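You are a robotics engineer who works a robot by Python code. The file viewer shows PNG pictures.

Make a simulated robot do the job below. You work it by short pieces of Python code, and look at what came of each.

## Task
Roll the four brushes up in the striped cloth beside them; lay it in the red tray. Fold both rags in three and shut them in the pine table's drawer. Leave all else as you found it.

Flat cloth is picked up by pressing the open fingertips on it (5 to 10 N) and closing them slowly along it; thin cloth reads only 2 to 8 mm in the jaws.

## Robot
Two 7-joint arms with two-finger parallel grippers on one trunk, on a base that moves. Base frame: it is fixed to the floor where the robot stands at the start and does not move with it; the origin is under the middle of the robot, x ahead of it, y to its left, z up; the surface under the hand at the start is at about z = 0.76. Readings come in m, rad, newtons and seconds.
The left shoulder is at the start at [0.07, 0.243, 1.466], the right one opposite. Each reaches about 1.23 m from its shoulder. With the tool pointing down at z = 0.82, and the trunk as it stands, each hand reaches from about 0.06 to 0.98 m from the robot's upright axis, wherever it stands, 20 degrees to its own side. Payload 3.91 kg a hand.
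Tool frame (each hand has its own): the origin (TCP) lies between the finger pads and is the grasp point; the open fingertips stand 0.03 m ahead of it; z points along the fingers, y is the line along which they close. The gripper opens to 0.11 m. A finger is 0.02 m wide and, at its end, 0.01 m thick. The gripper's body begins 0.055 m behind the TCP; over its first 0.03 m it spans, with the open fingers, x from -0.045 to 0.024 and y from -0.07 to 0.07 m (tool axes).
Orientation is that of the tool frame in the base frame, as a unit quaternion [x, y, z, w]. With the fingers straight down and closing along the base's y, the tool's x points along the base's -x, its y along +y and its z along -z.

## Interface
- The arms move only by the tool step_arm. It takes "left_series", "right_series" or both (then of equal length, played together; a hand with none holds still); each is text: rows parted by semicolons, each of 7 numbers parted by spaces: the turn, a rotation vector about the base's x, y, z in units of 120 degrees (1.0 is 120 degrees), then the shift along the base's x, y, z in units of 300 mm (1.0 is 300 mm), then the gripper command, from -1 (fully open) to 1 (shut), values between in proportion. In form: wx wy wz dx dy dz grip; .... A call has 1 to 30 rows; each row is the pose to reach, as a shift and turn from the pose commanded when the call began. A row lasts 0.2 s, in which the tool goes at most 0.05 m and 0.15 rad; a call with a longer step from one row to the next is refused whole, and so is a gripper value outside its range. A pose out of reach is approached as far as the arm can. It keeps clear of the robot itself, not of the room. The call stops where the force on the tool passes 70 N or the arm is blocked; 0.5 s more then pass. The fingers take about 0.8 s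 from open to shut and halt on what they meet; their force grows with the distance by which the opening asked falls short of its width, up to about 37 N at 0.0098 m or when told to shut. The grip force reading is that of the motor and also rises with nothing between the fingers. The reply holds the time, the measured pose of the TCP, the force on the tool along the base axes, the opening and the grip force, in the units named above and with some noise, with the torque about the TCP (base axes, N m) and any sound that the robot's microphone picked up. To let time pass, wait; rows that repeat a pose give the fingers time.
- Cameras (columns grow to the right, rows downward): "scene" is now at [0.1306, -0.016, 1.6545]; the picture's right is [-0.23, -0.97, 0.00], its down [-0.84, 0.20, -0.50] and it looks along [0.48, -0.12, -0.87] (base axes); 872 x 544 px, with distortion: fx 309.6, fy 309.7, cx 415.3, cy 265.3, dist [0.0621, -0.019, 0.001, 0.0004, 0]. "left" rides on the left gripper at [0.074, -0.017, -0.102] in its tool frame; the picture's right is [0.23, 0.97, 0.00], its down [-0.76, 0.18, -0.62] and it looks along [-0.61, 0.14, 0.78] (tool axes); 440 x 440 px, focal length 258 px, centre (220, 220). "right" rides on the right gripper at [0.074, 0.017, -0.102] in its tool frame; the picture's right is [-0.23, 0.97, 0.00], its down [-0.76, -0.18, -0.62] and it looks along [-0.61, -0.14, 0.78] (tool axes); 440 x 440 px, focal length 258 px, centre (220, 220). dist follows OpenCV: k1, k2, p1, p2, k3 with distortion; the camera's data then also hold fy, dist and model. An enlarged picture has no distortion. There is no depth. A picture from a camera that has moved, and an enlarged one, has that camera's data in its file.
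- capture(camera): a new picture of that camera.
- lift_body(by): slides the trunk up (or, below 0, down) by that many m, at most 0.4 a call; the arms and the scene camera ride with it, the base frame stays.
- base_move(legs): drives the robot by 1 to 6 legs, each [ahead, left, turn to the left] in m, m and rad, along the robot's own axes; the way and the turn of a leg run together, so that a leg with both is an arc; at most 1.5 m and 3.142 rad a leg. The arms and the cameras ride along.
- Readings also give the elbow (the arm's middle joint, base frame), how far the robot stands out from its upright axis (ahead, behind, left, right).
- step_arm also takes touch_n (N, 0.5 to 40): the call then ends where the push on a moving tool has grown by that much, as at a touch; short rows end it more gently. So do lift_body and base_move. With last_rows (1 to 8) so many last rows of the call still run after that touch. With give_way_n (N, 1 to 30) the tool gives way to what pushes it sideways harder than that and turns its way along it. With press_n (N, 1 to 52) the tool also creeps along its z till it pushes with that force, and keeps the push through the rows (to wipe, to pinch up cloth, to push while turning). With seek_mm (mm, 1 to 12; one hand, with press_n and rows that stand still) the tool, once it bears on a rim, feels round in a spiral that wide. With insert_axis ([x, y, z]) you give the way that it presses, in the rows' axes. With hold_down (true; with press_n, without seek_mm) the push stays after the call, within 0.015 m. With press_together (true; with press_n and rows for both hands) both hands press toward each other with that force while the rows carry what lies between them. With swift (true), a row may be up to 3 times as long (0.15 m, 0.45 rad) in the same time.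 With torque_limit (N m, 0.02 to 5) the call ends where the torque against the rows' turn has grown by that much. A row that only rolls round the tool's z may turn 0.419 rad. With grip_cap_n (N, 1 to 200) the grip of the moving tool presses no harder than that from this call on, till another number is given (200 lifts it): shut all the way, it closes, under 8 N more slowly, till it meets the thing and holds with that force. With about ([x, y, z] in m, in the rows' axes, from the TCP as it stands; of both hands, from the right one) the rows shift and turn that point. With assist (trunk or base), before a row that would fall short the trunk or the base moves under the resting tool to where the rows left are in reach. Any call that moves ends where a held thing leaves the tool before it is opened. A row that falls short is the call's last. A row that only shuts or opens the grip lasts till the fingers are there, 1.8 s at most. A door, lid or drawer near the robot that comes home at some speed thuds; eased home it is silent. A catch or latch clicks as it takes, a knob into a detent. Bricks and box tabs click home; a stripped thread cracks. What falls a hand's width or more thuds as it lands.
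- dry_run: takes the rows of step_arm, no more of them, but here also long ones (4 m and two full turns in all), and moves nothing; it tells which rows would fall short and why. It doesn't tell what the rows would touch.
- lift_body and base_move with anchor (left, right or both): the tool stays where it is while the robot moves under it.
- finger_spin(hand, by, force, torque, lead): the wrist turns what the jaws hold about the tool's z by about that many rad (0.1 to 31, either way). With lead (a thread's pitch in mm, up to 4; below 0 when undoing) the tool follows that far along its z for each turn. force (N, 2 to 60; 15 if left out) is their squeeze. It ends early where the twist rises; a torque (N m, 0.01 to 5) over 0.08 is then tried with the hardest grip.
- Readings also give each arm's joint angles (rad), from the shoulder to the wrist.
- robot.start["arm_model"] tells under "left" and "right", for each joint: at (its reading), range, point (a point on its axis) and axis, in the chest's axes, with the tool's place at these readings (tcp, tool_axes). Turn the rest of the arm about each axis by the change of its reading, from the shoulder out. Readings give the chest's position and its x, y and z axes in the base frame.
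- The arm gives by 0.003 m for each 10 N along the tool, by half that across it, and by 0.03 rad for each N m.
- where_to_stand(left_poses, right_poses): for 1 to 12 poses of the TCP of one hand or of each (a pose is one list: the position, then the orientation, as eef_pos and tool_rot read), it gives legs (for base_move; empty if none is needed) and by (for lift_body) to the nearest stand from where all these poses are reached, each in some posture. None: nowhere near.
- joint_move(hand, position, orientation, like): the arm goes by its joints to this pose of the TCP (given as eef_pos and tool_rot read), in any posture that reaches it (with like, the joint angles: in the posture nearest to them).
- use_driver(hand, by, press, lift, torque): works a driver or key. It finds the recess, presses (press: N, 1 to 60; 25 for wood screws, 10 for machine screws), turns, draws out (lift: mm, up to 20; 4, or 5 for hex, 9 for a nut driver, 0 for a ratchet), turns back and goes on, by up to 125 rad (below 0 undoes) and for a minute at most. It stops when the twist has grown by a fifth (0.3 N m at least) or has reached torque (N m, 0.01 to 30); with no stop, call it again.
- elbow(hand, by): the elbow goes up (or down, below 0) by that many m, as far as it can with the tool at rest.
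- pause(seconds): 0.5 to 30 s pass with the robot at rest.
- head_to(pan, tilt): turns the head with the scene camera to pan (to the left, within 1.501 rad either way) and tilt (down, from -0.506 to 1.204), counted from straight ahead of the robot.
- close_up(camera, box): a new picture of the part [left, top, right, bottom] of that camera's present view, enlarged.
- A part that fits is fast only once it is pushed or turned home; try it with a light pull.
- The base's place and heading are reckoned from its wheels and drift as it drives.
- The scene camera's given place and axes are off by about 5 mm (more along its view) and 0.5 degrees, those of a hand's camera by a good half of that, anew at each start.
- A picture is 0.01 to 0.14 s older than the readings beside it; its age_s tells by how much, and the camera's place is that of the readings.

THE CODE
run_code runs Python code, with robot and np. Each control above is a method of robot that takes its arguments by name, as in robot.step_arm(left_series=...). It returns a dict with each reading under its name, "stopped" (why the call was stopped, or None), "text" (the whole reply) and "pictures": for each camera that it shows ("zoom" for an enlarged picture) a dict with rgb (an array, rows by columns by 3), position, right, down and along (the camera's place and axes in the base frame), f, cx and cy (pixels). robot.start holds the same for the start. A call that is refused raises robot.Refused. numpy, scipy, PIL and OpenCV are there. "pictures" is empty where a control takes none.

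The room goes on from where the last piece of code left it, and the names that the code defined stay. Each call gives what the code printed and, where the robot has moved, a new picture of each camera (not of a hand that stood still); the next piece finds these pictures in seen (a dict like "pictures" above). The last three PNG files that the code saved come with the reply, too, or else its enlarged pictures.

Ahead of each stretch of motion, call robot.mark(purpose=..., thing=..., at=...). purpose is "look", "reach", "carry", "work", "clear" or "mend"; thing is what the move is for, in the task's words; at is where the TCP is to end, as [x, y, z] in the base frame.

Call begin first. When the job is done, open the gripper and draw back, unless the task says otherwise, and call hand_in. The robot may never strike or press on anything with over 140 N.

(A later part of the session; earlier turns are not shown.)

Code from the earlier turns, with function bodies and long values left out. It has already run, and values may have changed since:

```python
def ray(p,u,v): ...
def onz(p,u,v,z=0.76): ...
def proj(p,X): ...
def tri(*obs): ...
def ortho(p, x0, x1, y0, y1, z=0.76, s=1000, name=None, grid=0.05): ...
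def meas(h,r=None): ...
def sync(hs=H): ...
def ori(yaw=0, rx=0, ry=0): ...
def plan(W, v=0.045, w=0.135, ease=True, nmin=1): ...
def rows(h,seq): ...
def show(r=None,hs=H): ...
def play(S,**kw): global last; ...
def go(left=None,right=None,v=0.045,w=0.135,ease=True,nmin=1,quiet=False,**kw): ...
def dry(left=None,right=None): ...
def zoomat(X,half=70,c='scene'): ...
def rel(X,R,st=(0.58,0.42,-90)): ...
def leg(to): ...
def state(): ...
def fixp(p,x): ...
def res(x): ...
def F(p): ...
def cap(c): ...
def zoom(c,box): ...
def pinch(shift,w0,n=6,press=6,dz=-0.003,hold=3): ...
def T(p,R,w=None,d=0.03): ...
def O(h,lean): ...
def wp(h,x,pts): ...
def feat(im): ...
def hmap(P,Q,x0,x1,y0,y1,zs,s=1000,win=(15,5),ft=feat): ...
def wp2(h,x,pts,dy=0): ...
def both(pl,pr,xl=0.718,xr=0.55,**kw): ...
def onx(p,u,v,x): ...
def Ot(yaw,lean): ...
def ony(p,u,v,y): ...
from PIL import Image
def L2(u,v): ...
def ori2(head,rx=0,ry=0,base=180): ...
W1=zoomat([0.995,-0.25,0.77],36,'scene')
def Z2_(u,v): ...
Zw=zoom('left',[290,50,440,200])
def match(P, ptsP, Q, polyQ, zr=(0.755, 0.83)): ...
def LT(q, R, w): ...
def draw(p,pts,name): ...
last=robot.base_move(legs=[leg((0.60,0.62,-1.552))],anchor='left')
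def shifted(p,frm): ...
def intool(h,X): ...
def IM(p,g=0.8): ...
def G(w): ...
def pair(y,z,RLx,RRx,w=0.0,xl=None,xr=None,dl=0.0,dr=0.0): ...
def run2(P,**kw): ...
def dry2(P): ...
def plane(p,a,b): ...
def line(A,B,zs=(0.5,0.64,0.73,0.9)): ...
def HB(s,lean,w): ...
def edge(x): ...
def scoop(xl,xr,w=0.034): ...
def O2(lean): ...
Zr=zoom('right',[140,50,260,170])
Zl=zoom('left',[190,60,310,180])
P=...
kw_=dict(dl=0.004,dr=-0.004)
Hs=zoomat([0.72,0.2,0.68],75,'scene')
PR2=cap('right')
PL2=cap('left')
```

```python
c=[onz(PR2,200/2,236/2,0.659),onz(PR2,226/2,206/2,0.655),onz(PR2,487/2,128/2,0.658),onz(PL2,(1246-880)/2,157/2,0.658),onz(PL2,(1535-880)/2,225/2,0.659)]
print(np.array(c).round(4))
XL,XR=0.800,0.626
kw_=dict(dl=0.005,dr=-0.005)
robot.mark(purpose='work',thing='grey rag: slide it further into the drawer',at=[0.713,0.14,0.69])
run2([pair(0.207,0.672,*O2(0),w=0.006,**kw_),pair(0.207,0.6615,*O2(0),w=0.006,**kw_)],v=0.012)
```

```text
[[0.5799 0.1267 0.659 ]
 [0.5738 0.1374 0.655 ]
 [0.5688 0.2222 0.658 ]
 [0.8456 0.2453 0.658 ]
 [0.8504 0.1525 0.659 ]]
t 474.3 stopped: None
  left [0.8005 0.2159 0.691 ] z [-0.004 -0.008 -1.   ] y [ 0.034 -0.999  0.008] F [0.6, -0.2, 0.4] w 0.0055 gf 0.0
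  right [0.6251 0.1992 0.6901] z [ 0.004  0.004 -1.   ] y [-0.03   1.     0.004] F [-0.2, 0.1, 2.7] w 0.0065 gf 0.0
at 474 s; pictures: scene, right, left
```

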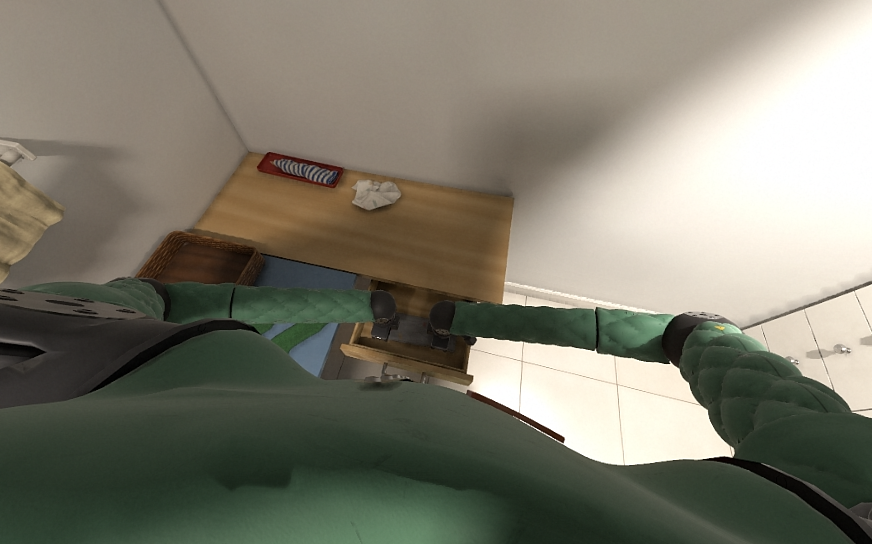

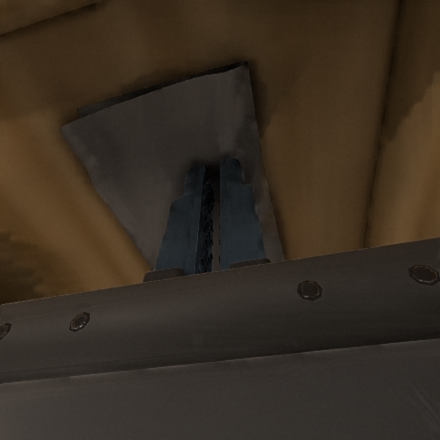

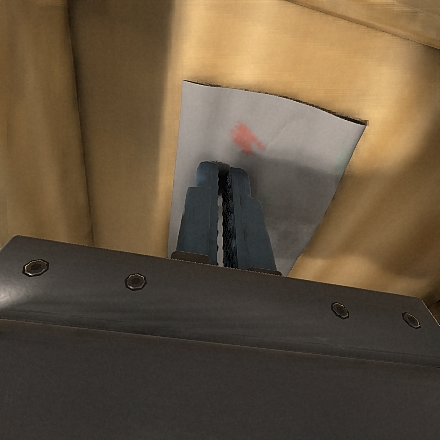

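```python
run2([pair(0.207,0.6595,*O2(0),w=0.006,**kw_),pair(0.17,0.662,*O2(-11),w=0.006,dl=0.003,dr=-0.003),pair(0.129,0.6645,*O2(-22),w=0.006,dl=0.001,dr=-0.001)],v=0.012,w=0.08,press_n=3); state()
robot.mark(purpose='clear',thing='grey rag in the drawer',at=[0.713,0.19,0.75])
run2([pair(0.148,0.70,*O2(-22),w=0.01),pair(0.17,0.73,*O2(-16),w=0.02)],v=0.03,quiet=True)
Hs=zoomat([0.72,0.15,0.68],75,'scene'); IM(Hs,0.7).save('a.png')
PR2=cap('right'); PL2=cap('left')
Image.fromarray(np.hstack([np.array(IM(PR2,0.6)),np.array(IM(PL2,0.6))])).resize((1760,880),Image.BICUBIC).save('b.png')
W2=zoomat([0.995,-0.25,0.77],32,'scene'); IM(W2,0.9).save('c.png')
```

```text
t 476.4 stopped: None
  left [0.8002 0.1441 0.6919] z [ 0.008 -0.375 -0.927] y [ 0.031 -0.927  0.375] F [0.0, -0.1, 0.3] w 0.0055 gf 0.1
  right [0.6251 0.1371 0.693 ] z [ 0.016 -0.373 -0.928] y [-0.03   0.927 -0.373] F [0.3, 0.1, 0.2] w 0.006 gf 0.0
  robot x, y, heading [0.5973, 0.6091, -1.553]
  left_elbow [1.202, 0.429, 1.079]
  right_elbow [0.165, 0.209, 1.08]
  stands out [0.51, 0.27, 0.69, 0.52]
  trunk travel left (down, up) [-0.91, 0.03]
at 477 s; pictures: scene, right, left, a.png, b.png, c.png
```

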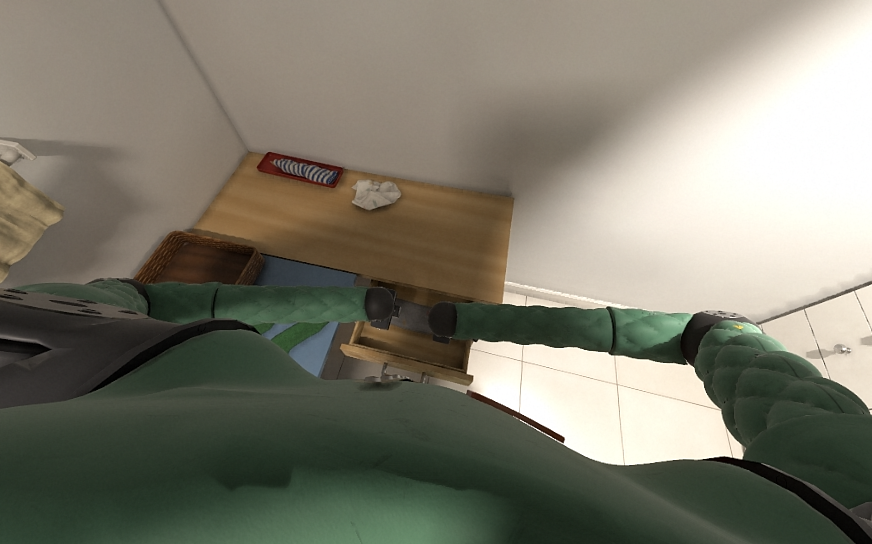

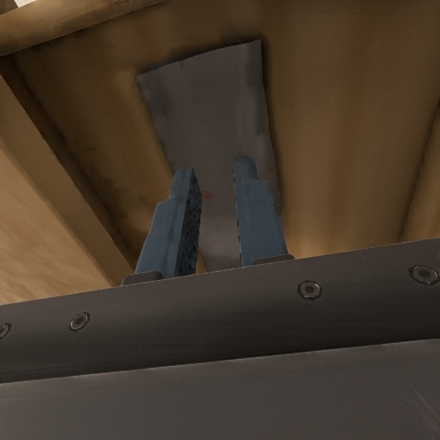

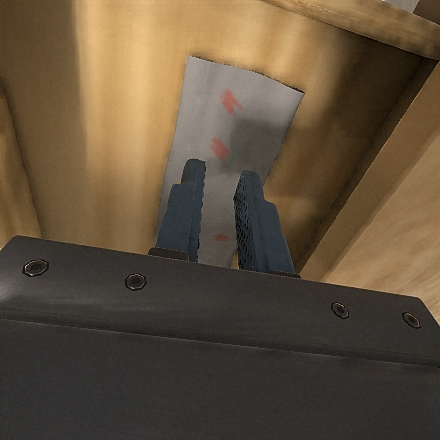

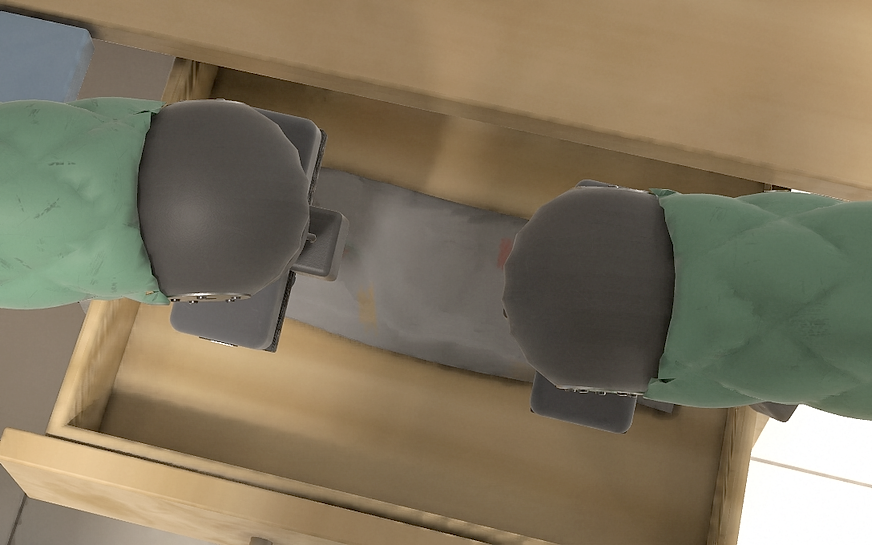

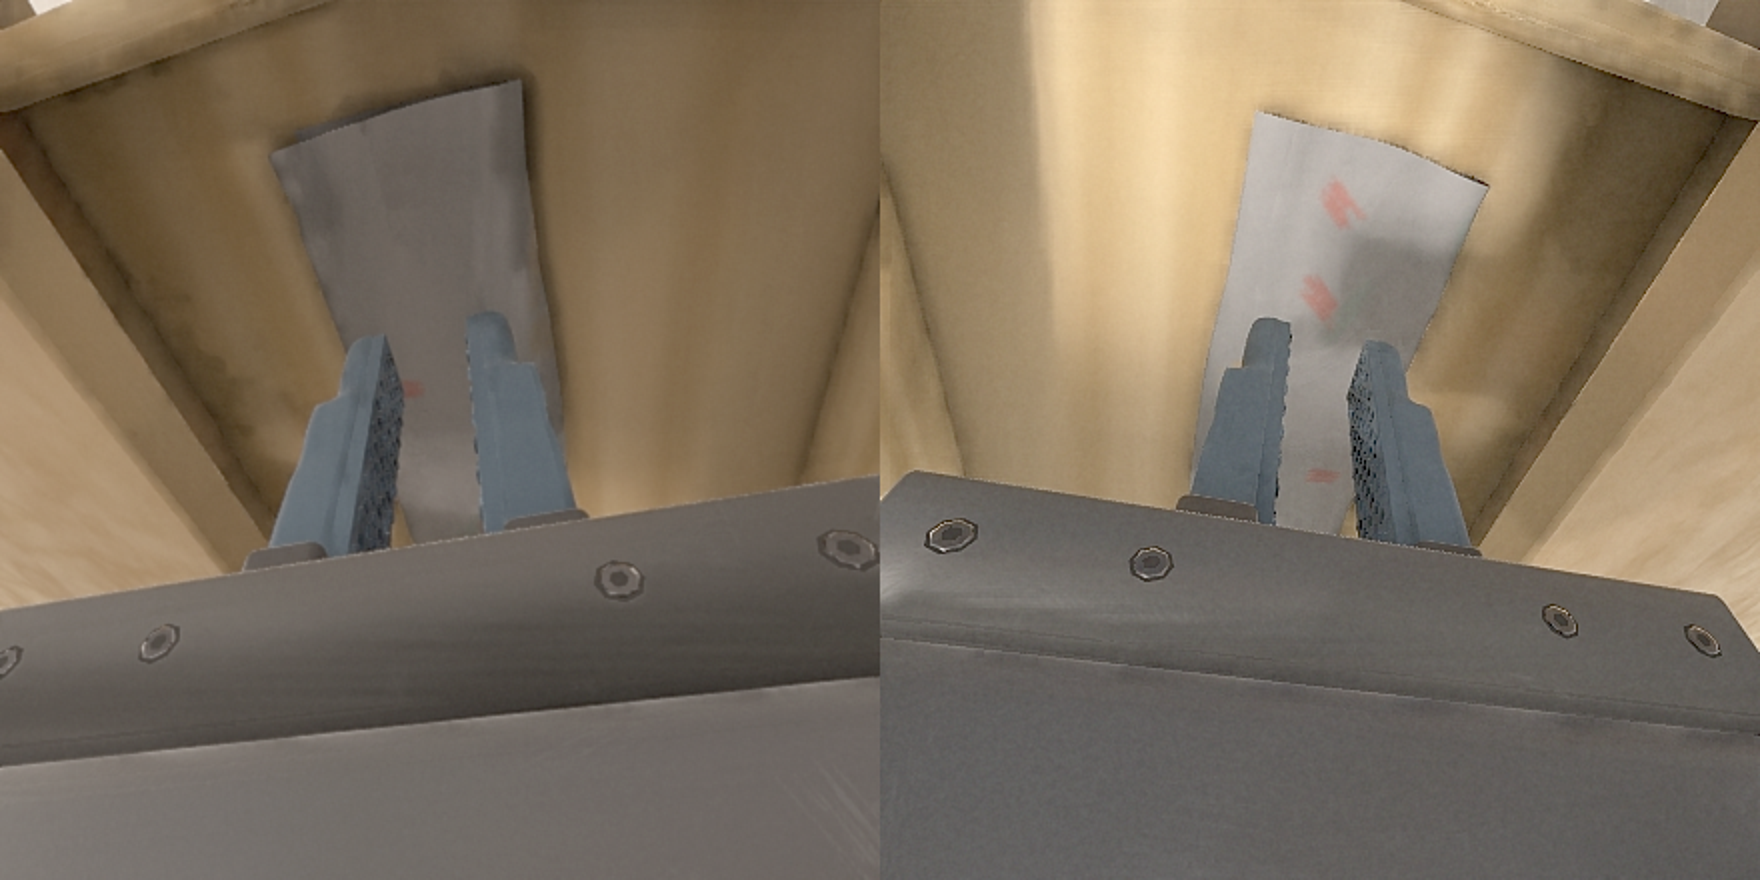

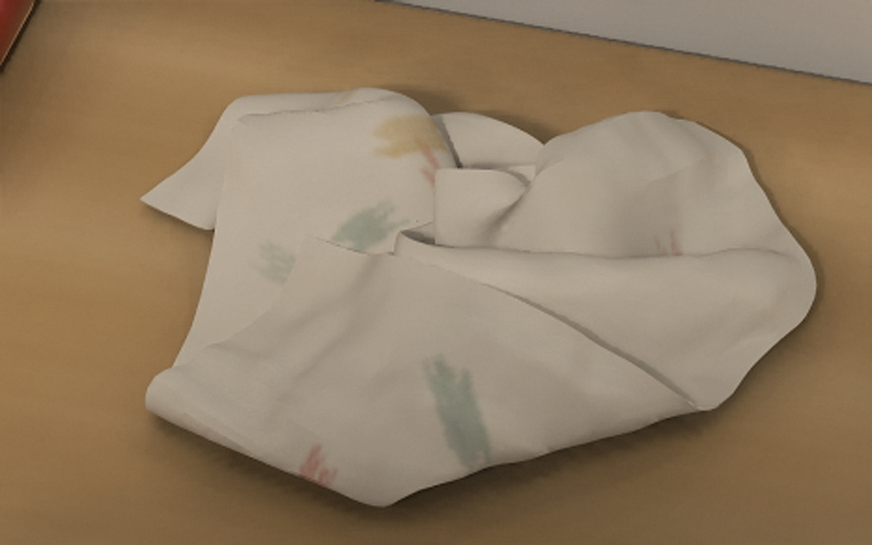

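```python
c=[onz(PR2,271/2,155/2,0.661),onz(PR2,522/2,79/2,0.66),onz(PR2,562/2,420/2,0.66),onz(PL2,(1255-880)/2,111/2,0.66),onz(PL2,(1489-880)/2,187/2,0.661),onz(PL2,(1196-880)/2,450/2,0.66)]
print(np.array(c).round(4))
print('scene near side',onz(Hs,400,355,0.66),onz(Hs,400,187,0.66))
print('corner a (old stand)',tri((W1,297,234),(Zw,611/2,443/2)))
print('corner c (old stand)',tri((W1,141,181),(Zw,702/2,84/2)))
print('fold of edge a-c',tri((W1,140,383),(Zw,348/2,374/2)))
print('2nd fold',tri((W1,232,113),(Zw,820/2,300/2)))
Xa=tri((W1,297,234),(Zw,611/2,443/2))[0]
print('now',onz(W2,312,237,Xa[2]), onz(W2,139,200,0.767))
print('edge a-c');_=match(Zw,np.array([(590,440),(560,434),(520,428),(480,422),(440,414),(400,408)])/2,W1,[(297,234),(285,262),(270,295),(240,322),(200,350),(163,368),(140,383)])
print('edge a-b');_=match(Zw,np.array([(603,470),(592,500),(580,540),(575,580),(573,630),(568,680)])/2,W1,[(297,234),(335,252),(372,270),(420,288),(480,312),(560,348),(680,405)])
```

```text
[[0.5768 0.0892 0.661 ]
 [0.5692 0.1852 0.66  ]
 [0.7033 0.1908 0.66  ]
 [0.8479 0.1901 0.66  ]
 [0.8441 0.0955 0.661 ]
 [0.7033 0.1915 0.66  ]]
scene near side [0.7295 0.1936 0.66  ] [0.7576 0.0943 0.66  ]
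corner a (old stand) (array([ 1.0352, -0.2479,  0.7796]), [6.613206792610382e-05, 6.61320679260007e-05])
corner c (old stand) (array([ 1.095 , -0.2641,  0.7614]), [6.74813327738813e-05, 6.748133277378361e-05])
fold of edge a-c (array([ 1.0642, -0.1945,  0.7634]), [0.0033649198031550777, 0.003364919803155137])
2nd fold (array([ 1.062 , -0.2731,  0.7938]), [0.0004588847708905684, 0.0004588847708907728])
now [ 1.0325 -0.2483  0.7796] [ 1.0904 -0.2593  0.767 ]
edge a-c
(np.float64(295.0), np.float64(220.0)) [ 1.0361 -0.2448  0.7772] 0.3
(np.float64(280.0), np.float64(217.0)) [ 1.0376 -0.2401  0.7736] 0.1
(np.float64(260.0), np.float64(214.0)) [ 1.0395 -0.2336  0.7691] 0.4
(np.float64(240.0), np.float64(211.0)) [ 1.0444 -0.2229  0.7682] 0.2
(np.float64(220.0), np.float64(207.0)) [ 1.0511 -0.2104  0.7691] 0.3
(np.float64(200.0), np.float64(204.0)) [ 1.06   -0.1946  0.7736] 0.3
edge a-b
(np.float64(301.5), np.float64(235.0)) [ 1.0306 -0.246   0.7814] 0.3
(np.float64(296.0), np.float64(250.0)) [ 1.0248 -0.2441  0.7826] 0.4
(np.float64(290.0), np.float64(270.0)) [ 1.0178 -0.241   0.7853] 0.4
(np.float64(287.5), np.float64(290.0)) [ 1.0116 -0.2375  0.7898] 0.2
(np.float64(286.5), np.float64(315.0)) [ 1.0051 -0.2324  0.797 ] 0.4
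(np.float64(284.0), np.float64(340.0)) [ 0.9975 -0.228   0.803 ] 0.4
at 477 s; pictures: none, as the robot has not moved
```

```python
robot.mark(purpose='work',thing='grey rag: slide it further into the drawer',at=[0.713,0.14,0.69])
run2([pair(0.162,0.675,*O2(-20),w=0.006),pair(0.162,0.6635,*O2(-20),w=0.006)],v=0.015)
run2([pair(0.126,0.662,*O2(-20),w=0.006,dl=0.001,dr=-0.002)],v=0.008,press_n=3.5); state()
robot.mark(purpose='reach',thing='white rag: its top corner',at=[1.05,-0.22,0.90])
RW=ori2(0,-15,-10)
WL=[T([0.80,0.15,0.70],ori2(2,-20,0),0.01),T([0.80,0.17,0.79],ori2(2,-16,0),0.02),T([0.93,-0.03,0.88],ori2(2,-14,-4),0.035),T([1.05,-0.215,0.86],RW,0.04)]
WR=[T([0.626,0.143,0.70],ori2(2,-20,0,base=0),0.01),T([0.626,0.16,0.79],ori2(2,-16,0,base=0),0.02),T([0.61,0.09,0.87],ori2(0,-10,-25,base=0),0.04),T([0.62,0.02,0.93],ori2(-5,-5,-55,base=0),0.05)]
dry(left=WL,right=WR)
```

```text
t 479.0 stopped: None
  left [0.7993 0.1764 0.6917] z [ 0.015 -0.344 -0.939] y [ 0.038 -0.938  0.345] F [-0.1, -0.1, 0.5] w 0.0065 gf 0.1
  right [0.6256 0.1689 0.6926] z [ 0.01  -0.345 -0.939] y [-0.033  0.938 -0.345] F [-0.5, -0.3, 3.5] w 0.0065 gf 0.1
t 480.7 stopped: None
  left [0.7997 0.142  0.6919] z [ 0.015 -0.344 -0.939] y [ 0.038 -0.938  0.345] F [-0.2, 0.1, 0.1] w 0.0065 gf 0.2
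  right [0.6252 0.1323 0.6929] z [ 0.012 -0.345 -0.939] y [-0.03   0.938 -0.345] F [0.1, -0.3, 0.3] w 0.0065 gf 0.2
  robot x, y, heading [0.5973, 0.6091, -1.553]
  left_elbow [1.199, 0.427, 1.077]
  right_elbow [0.166, 0.208, 1.081]
  stands out [0.52, 0.27, 0.69, 0.52]
  trunk travel left (down, up) [-0.91, 0.03]
17 rows: every row is in reach
at 481 s; pictures: scene, right, left
```

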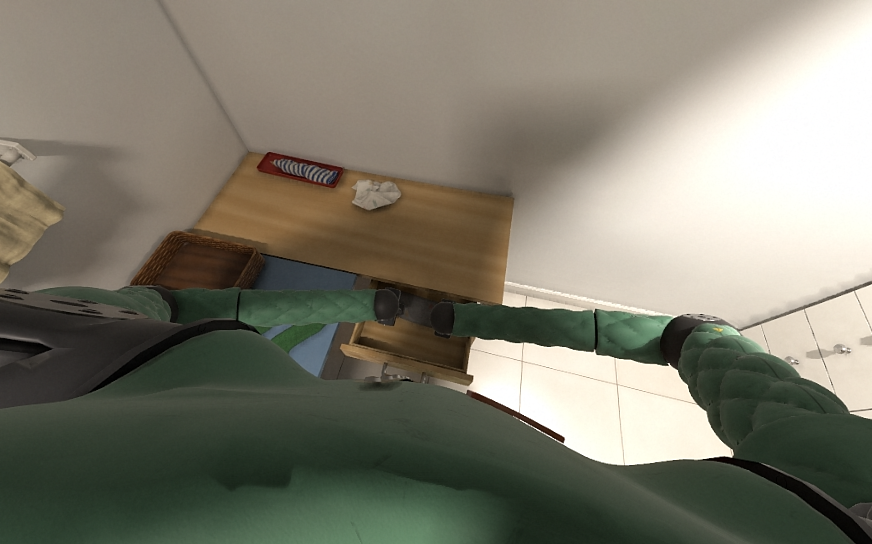

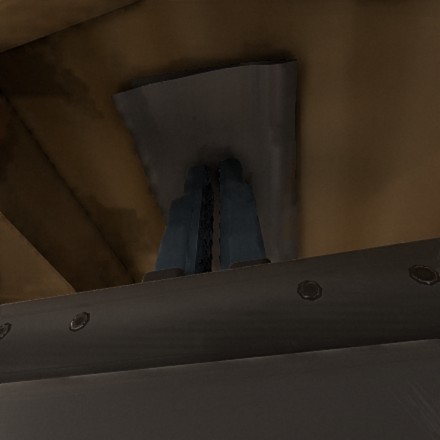

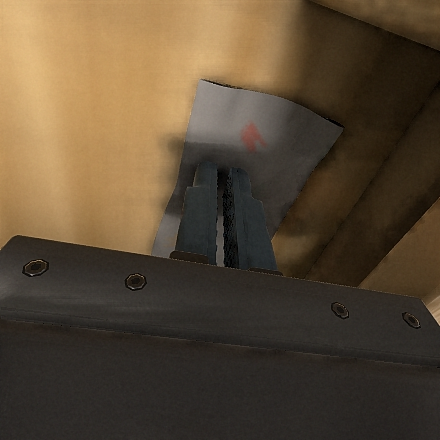

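```python
PR2=cap('right'); PL2=cap('left')
print(np.array([onz(PR2,113,96,0.662),onz(PR2,296,61,0.661),onz(PR2,298,255,0.661),onz(PL2,201,80,0.661),onz(PL2,343,128,0.662),onz(PL2,152,250,0.661)]).round(4))
Image.fromarray(np.hstack([np.array(IM(PR2,0.5)),np.array(IM(PL2,0.6))])).resize((1760,880),Image.BICUBIC).save('b.png')
print(last['text'][-600:])
```

```text
[[0.5744 0.0685 0.662 ]
 [0.5717 0.1654 0.661 ]
 [0.6865 0.1651 0.661 ]
 [0.849  0.1545 0.661 ]
 [0.8407 0.0602 0.662 ]
 [0.7428 0.1645 0.661 ]]
0.02, 0.0]
right_grip_width: 0.0065
right_grasp_force: 0.2
right_joint angles: [0.728, 0.436, -1.831, 1.735, 0.265, -1.229, 0.138]
right_elbow: [0.166, 0.208, 1.081]
left joints allow a turn about the tool's z of: [3.665, -3.665]
right joints allow a turn about the tool's z of: [4.014, -3.84]
trunk travel left (down, up): [-0.91, 0.03]
robot x, y, heading: [0.5973, 0.6091, -1.553]
stands out: [0.52, 0.27, 0.69, 0.52]
chest position: [0.5997, 0.6052, 1.4643]
chest axes: [[0.0172, -0.9998, -0.0062], [0.9999, 0.0172, -0.0015], [0.0016, -0.0062, 1.0]]
head pan, tilt: [0.251, 1.042]
stops so far: 1
at 481 s; pictures: b.png
```

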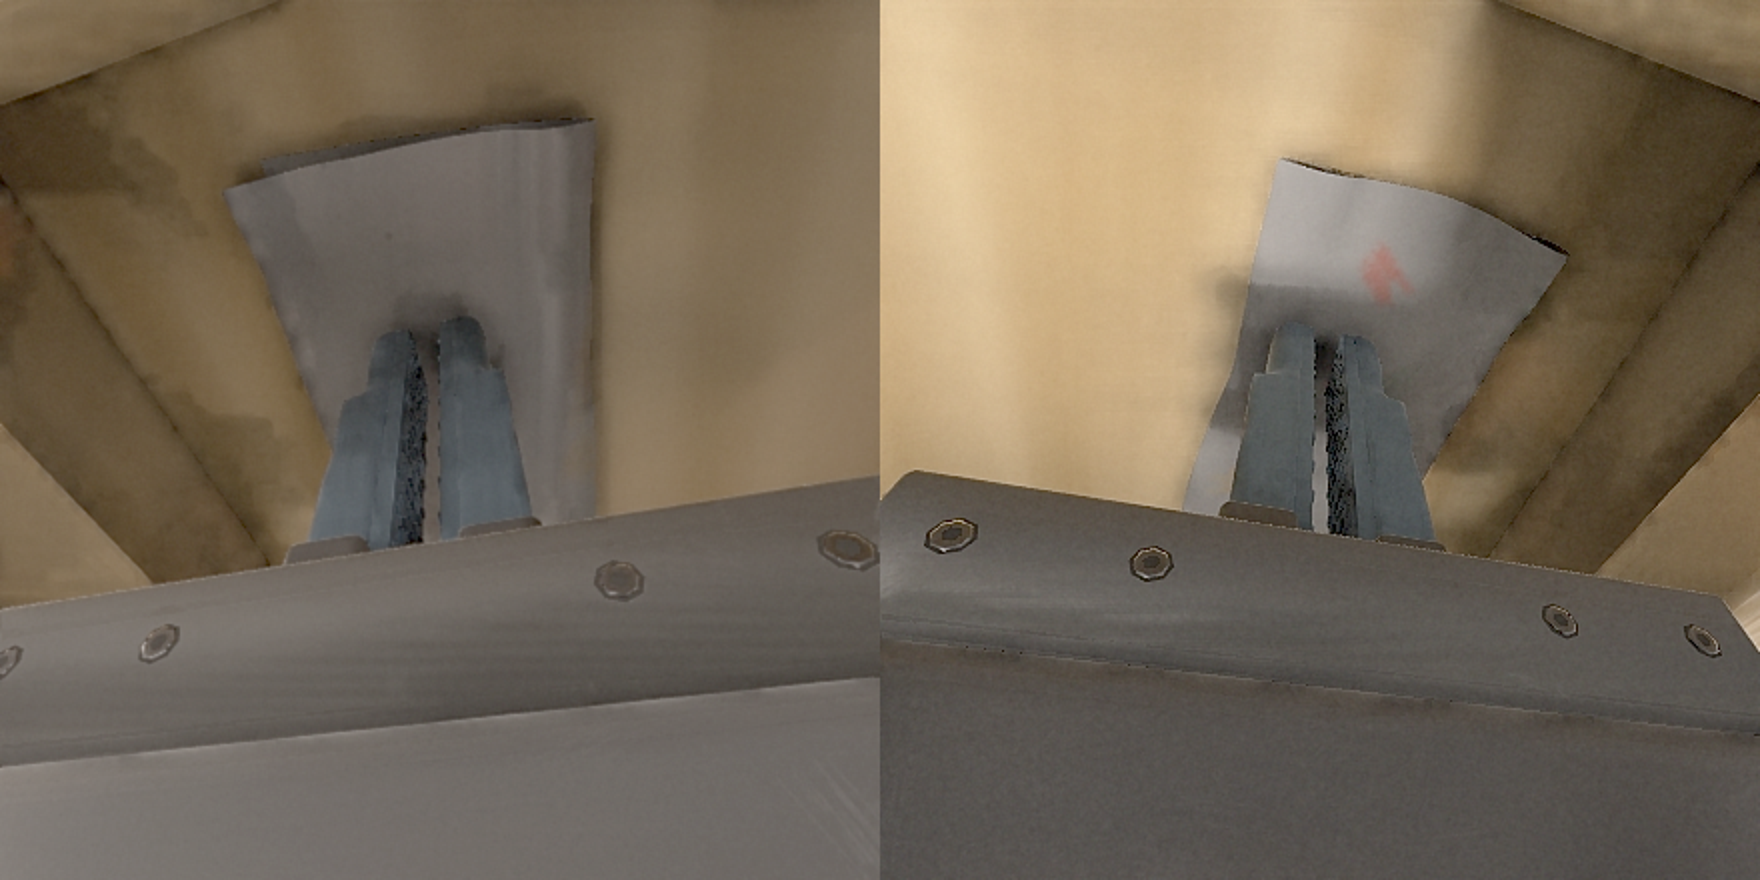

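```python
WL[-1]=T([1.02,-0.235,0.855],ori2(10,-18,-6),0.05)
dry(left=WL,right=WR)
go(left=WL,right=WR); state()
WLp=cap('left')
Zl=zoom('left',[110,30,350,270]); IM(Zl,0.9).resize((880,880),Image.BICUBIC).save('a.png')
Hs=zoomat([0.72,0.15,0.68],75,'scene'); IM(Hs,0.7).save('b.png')
```

```text
18 rows: every row is in reach
t 484.9 stopped: None
  left [ 1.0157 -0.2271  0.8828] z [ 0.156 -0.286 -0.945] y [ 0.165 -0.936  0.311] F [0.0, 0.0, 0.1] w 0.0485 gf 0.0
  right [0.5948 0.0225 0.9471] z [ 0.812 -0.119 -0.571] y [ 0.083  0.993 -0.09 ] F [0.1, 0.1, -0.1] w 0.05 gf 0.0
  robot x, y, heading [0.5973, 0.6091, -1.553]
  left_elbow [1.209, 0.27, 1.18]
  right_elbow [-0.005, 0.212, 1.228]
  stands out [0.89, 0.27, 0.7, 0.69]
  trunk travel left (down, up) [-0.91, 0.03]
at 485 s; pictures: scene, right, left, a.png, b.png
```

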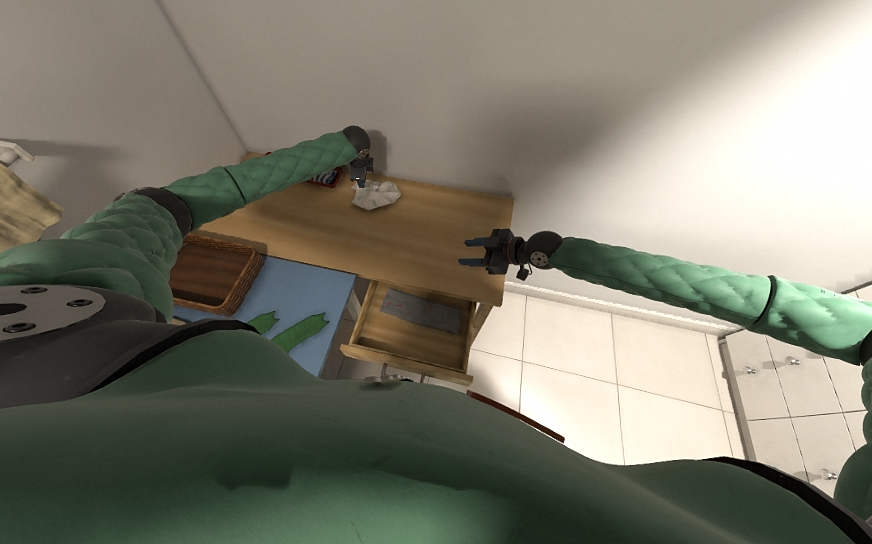

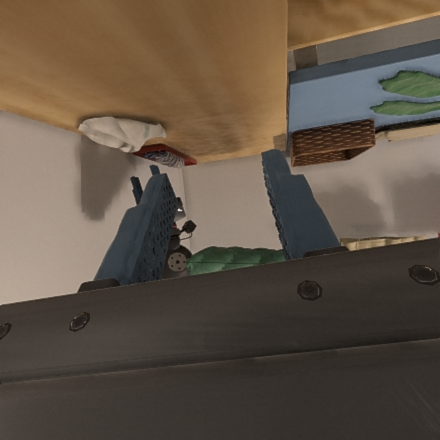

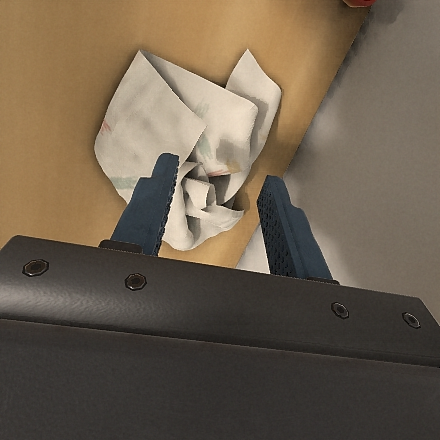

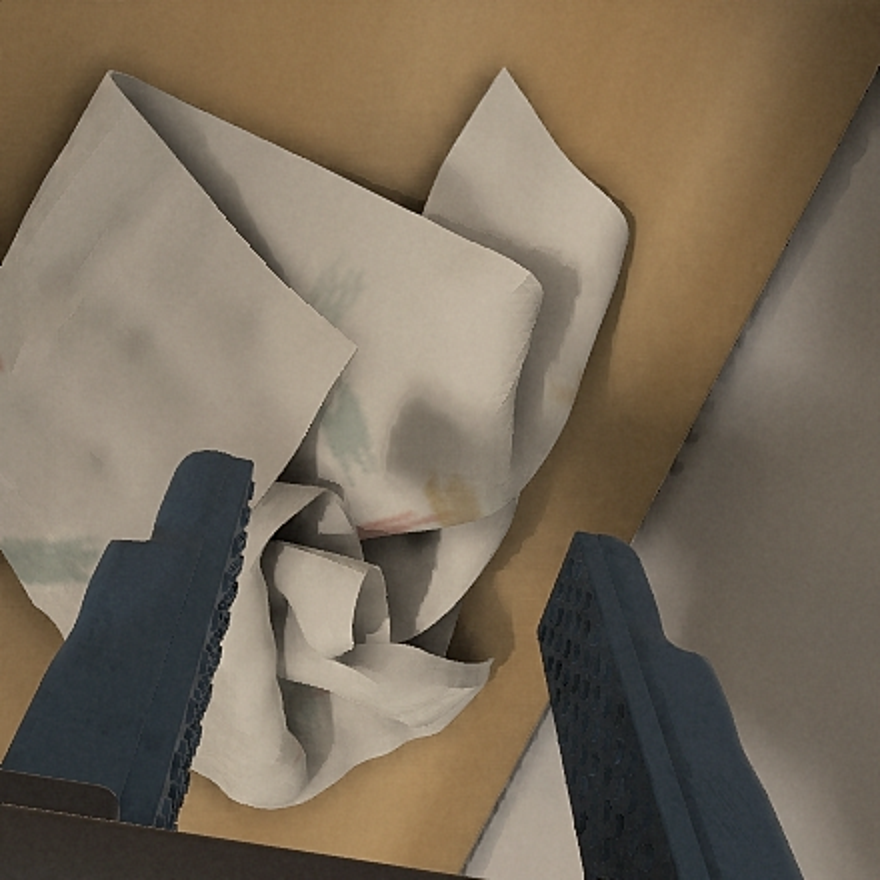

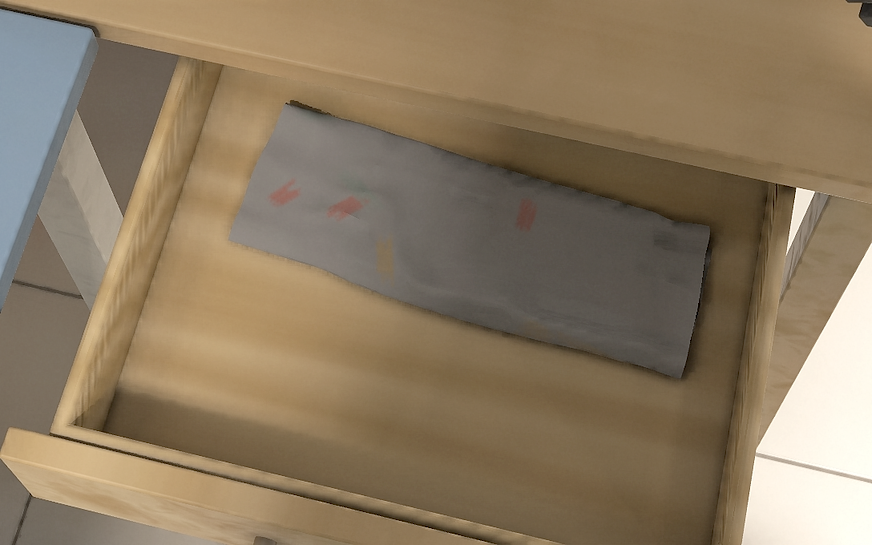

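```python
Zl2=zoom('left',[165,85,255,175]); IM(Zl2,1.0).resize((880,880),Image.BICUBIC).save('a.png')
def q(u,v): return (Zl,u/2,v/2)
print('a',tri((W2,312,237),q(357,348)))
print('c',tri((W2,139,200),q(504,67)))
print('fold1',tri((W2,148,385),q(112,72)))
print('fold2',tri((W2,238,120),q(531,274)))
print('stain1',tri((W2,366,226),q(347,422)),'stain2',tri((W2,272,262),q(335,290)))
print('lobe tip',tri((W2,398,233),q(335,488)))
print('mid piece',tri((W2,436,168),q(365,570)),tri((W2,436,243),q(275,541)))
print('edge a-c');_=match(Zl,np.array([(340,333),(320,314),(295,290),(265,260),(225,218),(170,152)])/2,W2,[(312,237),(297,265),(287,288),(265,308),(235,335),(200,355),(172,369),(148,385)])
print('edge a-b');_=match(Zl,np.array([(345,368),(330,392),(315,420),(295,455),(275,485)])/2,W2,[(312,237),(335,247),(360,253),(395,256),(440,268),(500,291)])
```

```text
a (array([ 1.0333, -0.2471,  0.7791]), [0.0015395783993264816, 0.0015395783993262945])
c (array([ 1.094 , -0.2628,  0.7615]), [0.0013576011982728488, 0.0013576011982726192])
fold1 (array([ 1.0616, -0.1883,  0.7746]), [0.0026775758764175524, 0.0026775758764174757])
fold2 (array([ 1.0615, -0.2714,  0.7928]), [0.0010927156497371312, 0.0010927156497368233])
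stain1 (array([ 1.0182, -0.2497,  0.784 ]), [0.0023106780005109806, 0.0023106780005110322]) stain2 (array([ 1.0425, -0.239 ,  0.7754]), [0.0011735783101796508, 0.0011735783101796606])
lobe tip (array([ 1.006 , -0.2483,  0.7888]), [0.00016859162304698027, 0.0001685916230469733])
mid piece (array([ 0.9956, -0.2549,  0.8081]), [0.0012979983287707858, 0.0012979983287709214]) (array([ 0.992 , -0.2384,  0.7964]), [0.002047151954057175, 0.00204715195405705])
edge a-c
(np.float64(170.0), np.float64(166.5)) [ 1.0353 -0.2425  0.7748] 0.3
(np.float64(160.0), np.float64(157.0)) [ 1.037  -0.2383  0.7706] 0.3
(np.float64(147.5), np.float64(145.0)) [ 1.0396 -0.2317  0.7694] 0.3
(np.float64(132.5), np.float64(130.0)) [ 1.0431 -0.2237  0.7691] 0.3
(np.float64(112.5), np.float64(109.0)) [ 1.0479 -0.2133  0.77  ] 0.4
(np.float64(85.0), np.float64(76.0)) [ 1.0553 -0.1996  0.7727] 0.3
edge a-b
(np.float64(172.5), np.float64(184.0)) [ 1.0306 -0.2424  0.785 ] 4.5
(np.float64(165.0), np.float64(196.0)) [ 1.0259 -0.2394  0.7895] 0.2
(np.float64(157.5), np.float64(210.0)) [ 1.0192 -0.2386  0.7889] 0.2
(np.float64(147.5), np.float64(227.5)) [ 1.0116 -0.2359  0.7919] 0.2
(np.float64(137.5), np.float64(242.5)) [ 1.0058 -0.2321  0.797 ] 0.2
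at 485 s; pictures: a.png
```

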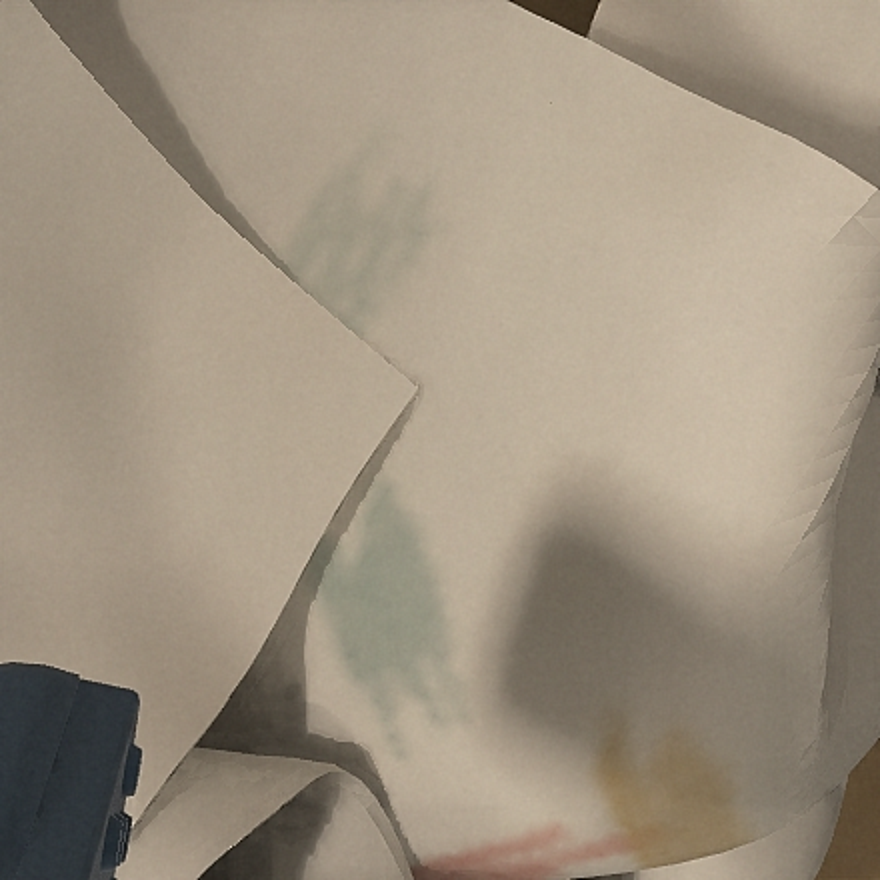

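```python
cpt=np.array([1.094,-0.2628,0.7615])
e1=tri((W2,238,97),q(628,215))[0]; e2=tri((W2,213,229),q(424,213))[0]; print(e1,e2)
b=(e1-cpt)[:2]/np.linalg.norm((e1-cpt)[:2])+(e2-cpt)[:2]/np.linalg.norm((e2-cpt)[:2]); b/=np.linalg.norm(b); print(b,np.degrees(np.arctan2(-b[1],-b[0])))
b3=np.r_[b,0]; yawc=270+np.degrees(np.arctan2(-b[1],-b[0])); Rc=ori(yawc); print(Rc.apply([0,1,0]),Rc.apply([1,0,0]))
w0=0.024
ctr=cpt+b3*(w0/2-0.002); ctr[2]=0.7605
W=[T([1.06,-0.25,0.835],ori(245,-8,-2),0.035),T(ctr+[0,0,0.022],Rc,w0)]
dry(left=W+[T(ctr,Rc,w0)])
```

```text
[ 1.0804 -0.3071  0.7615] [ 1.0641 -0.252   0.7708]
[-0.8945 -0.4472] 26.561433197683126
[0.8945 0.4472 0.    ] [-0.4472  0.8945  0.    ]
19 rows: every row is in reach
at 485 s; pictures: scene
```

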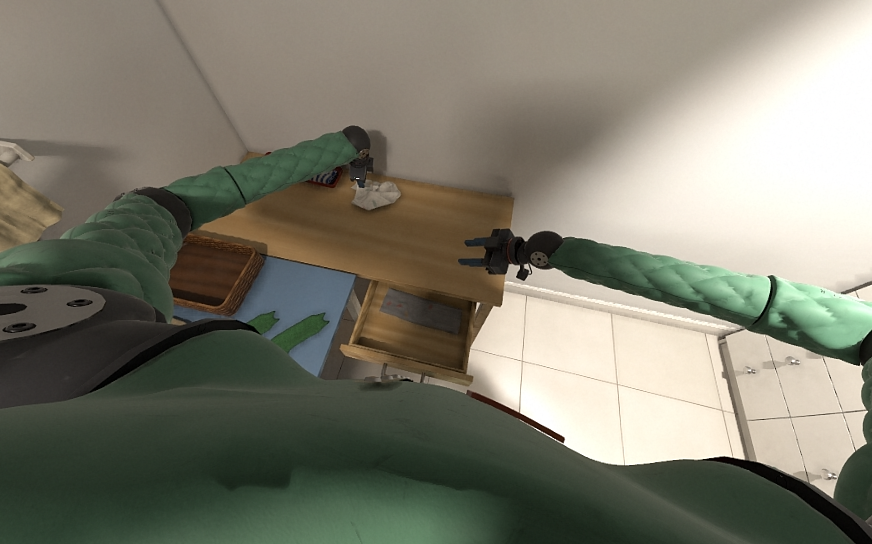

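```python
robot.mark(purpose='reach',thing='white rag: its free corner',at=list(T(ctr,Rc,w0)[0]))
W=[T([1.075,-0.25,0.835],ori(250,-8,-2),0.032),T(ctr-0.008*b3+[0,0,0.04],ori(yawc-6),w0),T(ctr-0.006*b3+[0,0,0.017],Rc,w0)]
go(left=W); state()
Zl=zoom('left',[130,70,310,250]); IM(Zl,0.9).resize((880,880),Image.BICUBIC).save('a.png')
print(2*proj(Zl,[cpt,ctr]))
```

```text
t 488.6 stopped: None
  left [ 1.0906 -0.2647  0.8066] z [-0.002  0.004 -1.   ] y [ 0.894  0.449 -0.   ] F [0.5, -0.4, 0.4] w 0.0245 gf 0.1
  robot x, y, heading [0.5973, 0.6091, -1.553]
  left_elbow [1.118, 0.229, 1.126]
  right_elbow [-0.005, 0.213, 1.228]
  stands out [0.94, 0.27, 0.61, 0.69]
  trunk travel left (down, up) [-0.91, 0.03]
[[470.1457 489.6159]
 [394.1759 470.0072]]
at 489 s; pictures: scene, left, a.png
```

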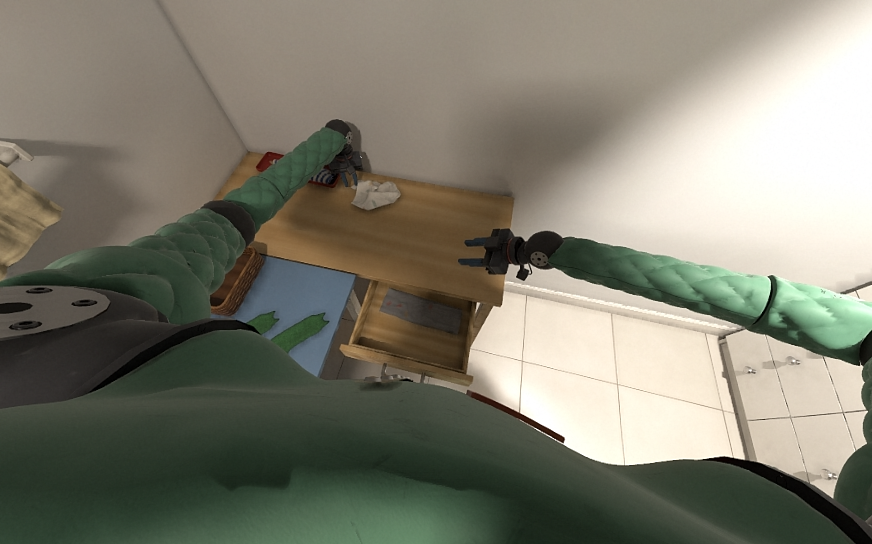

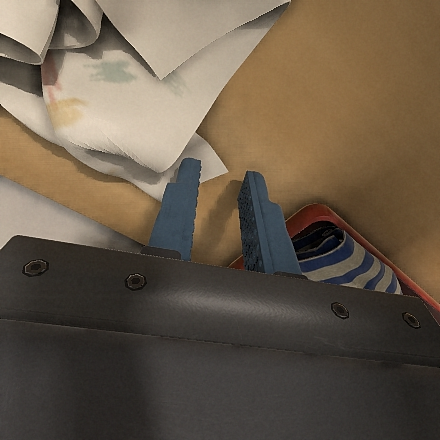

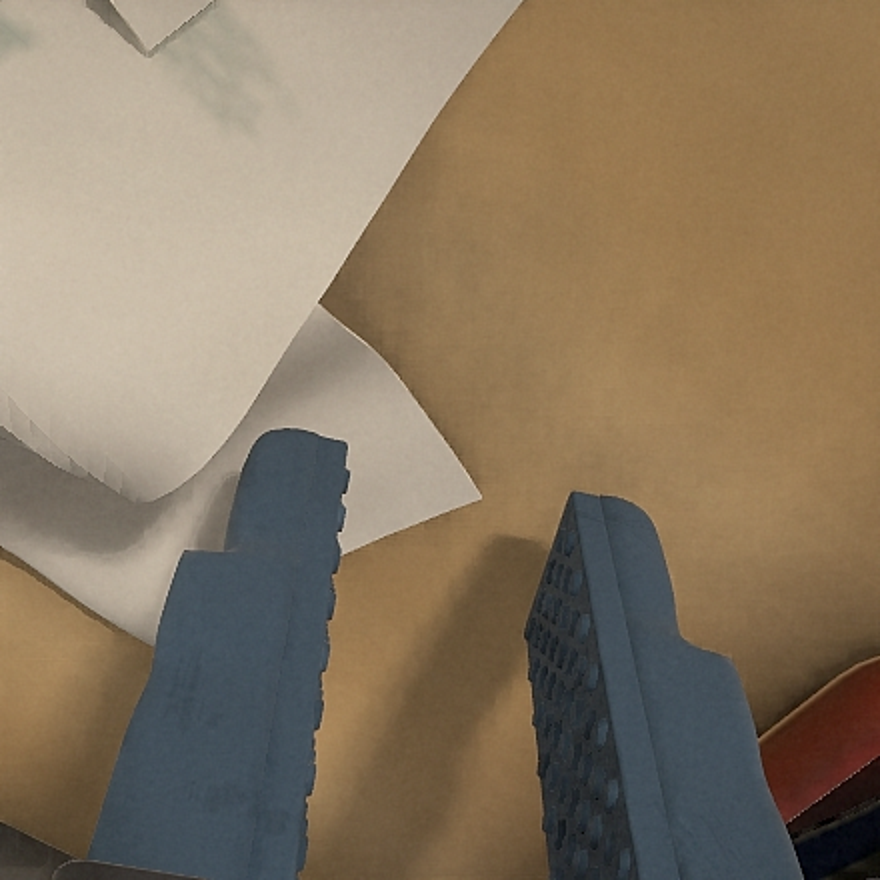

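```python
cpt=onz(Zl,482/2,497/2,0.7615); print(cpt)
ctr=cpt+b3*(w0/2-0.002); ctr[2]=0.7605
go(left=[T(ctr+[0,0,0.010],Rc,w0),T(ctr+[0,0,0.004],Rc,w0)],v=0.008,quiet=True)
robot.mark(purpose='work',thing='white rag: pinch up its corner',at=list(T(ctr,Rc,w0)[0]))
pinch({'left':-b3*w0*0.4},w0,dz=-0.004); state()
Zl=zoom('left',[130,70,310,250]); IM(Zl,0.9).resize((880,880),Image.BICUBIC).save('a.png')
```

```text
[ 1.0958 -0.2626  0.7615]
t 491.6 stopped: None
  left [ 1.0944 -0.2649  0.7918] z [-0.002  0.001 -1.   ] y [ 0.897  0.442 -0.001] F [-0.9, -0.9, 5.6] w 0.0 gf 0.7
  robot x, y, heading [0.5973, 0.6091, -1.553]
  left_elbow [1.112, 0.226, 1.123]
  right_elbow [-0.005, 0.212, 1.228]
  stands out [0.94, 0.27, 0.6, 0.69]
  trunk travel left (down, up) [-0.91, 0.03]
at 492 s; pictures: scene, left, a.png
```

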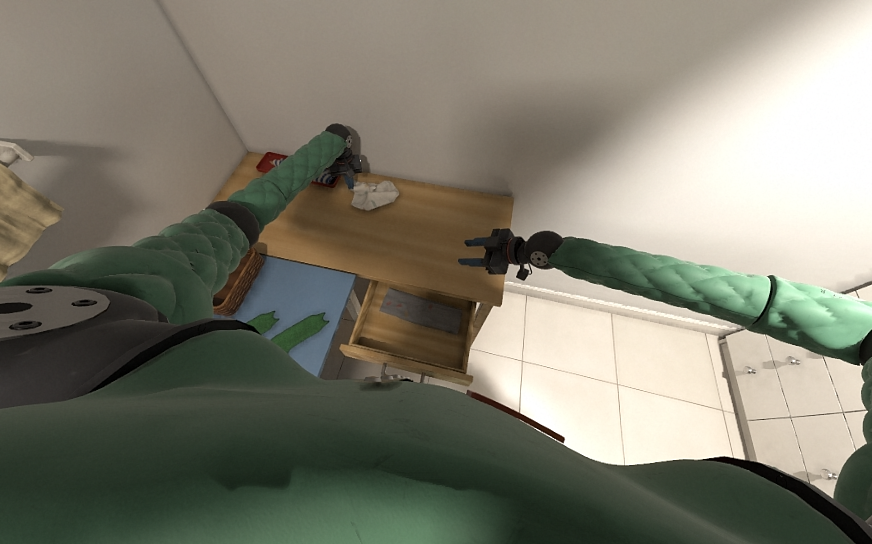

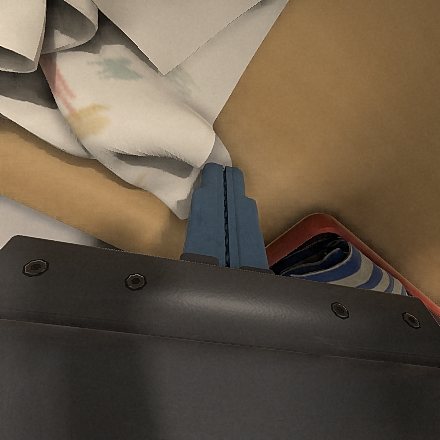

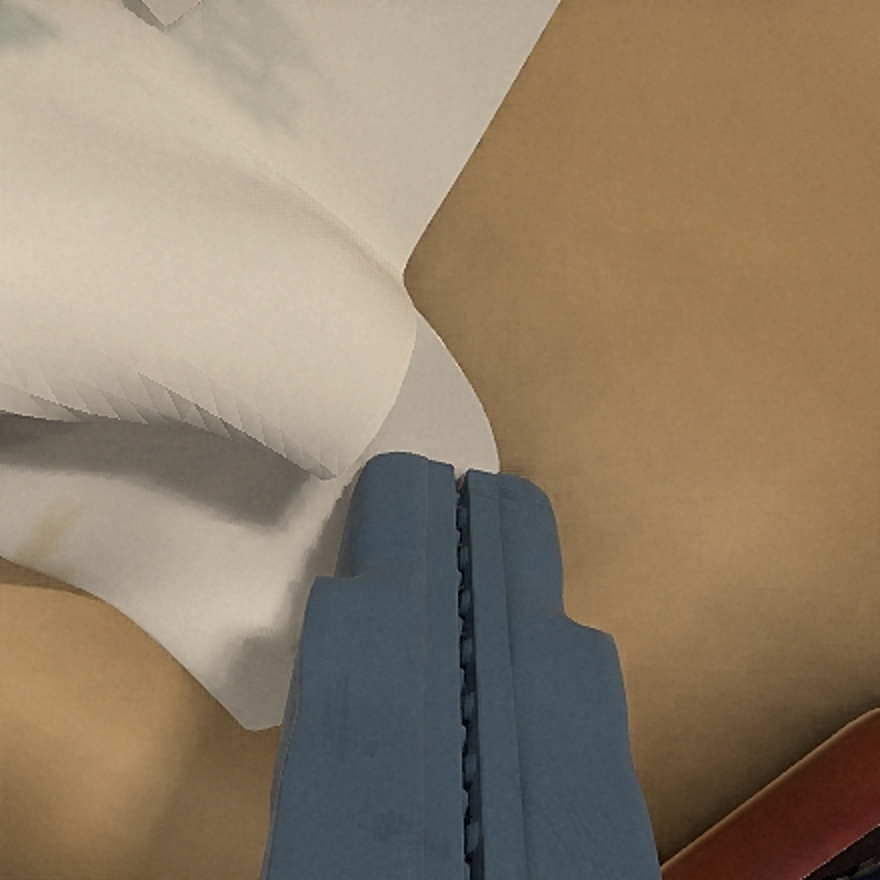

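```python
robot.mark(purpose='mend',thing='white rag: pinch up its corner',at=list(meas('left')[0]))
p0=meas('left')[0]
go(left=[(p0+[0,0,0.010],Rc,0.0),(p0+[0,0,0.016]+b3*0.004,Rc,0.028)],v=0.01,nmin=4); state()
Zl=zoom('left',[130,70,310,250]); IM(Zl,0.9).resize((880,880),Image.BICUBIC).save('a.png')
```

```text
t 492.7 stopped: None
  left [ 1.0917 -0.2652  0.8047] z [ 0.001  0.002 -1.   ] y [0.895 0.446 0.002] F [0.3, -0.5, -0.2] w 0.028 gf 0.1
  robot x, y, heading [0.5973, 0.6091, -1.553]
  left_elbow [1.117, 0.229, 1.124]
  right_elbow [-0.005, 0.212, 1.228]
  stands out [0.94, 0.27, 0.61, 0.69]
  trunk travel left (down, up) [-0.91, 0.03]
at 493 s; pictures: scene, left, a.png
```

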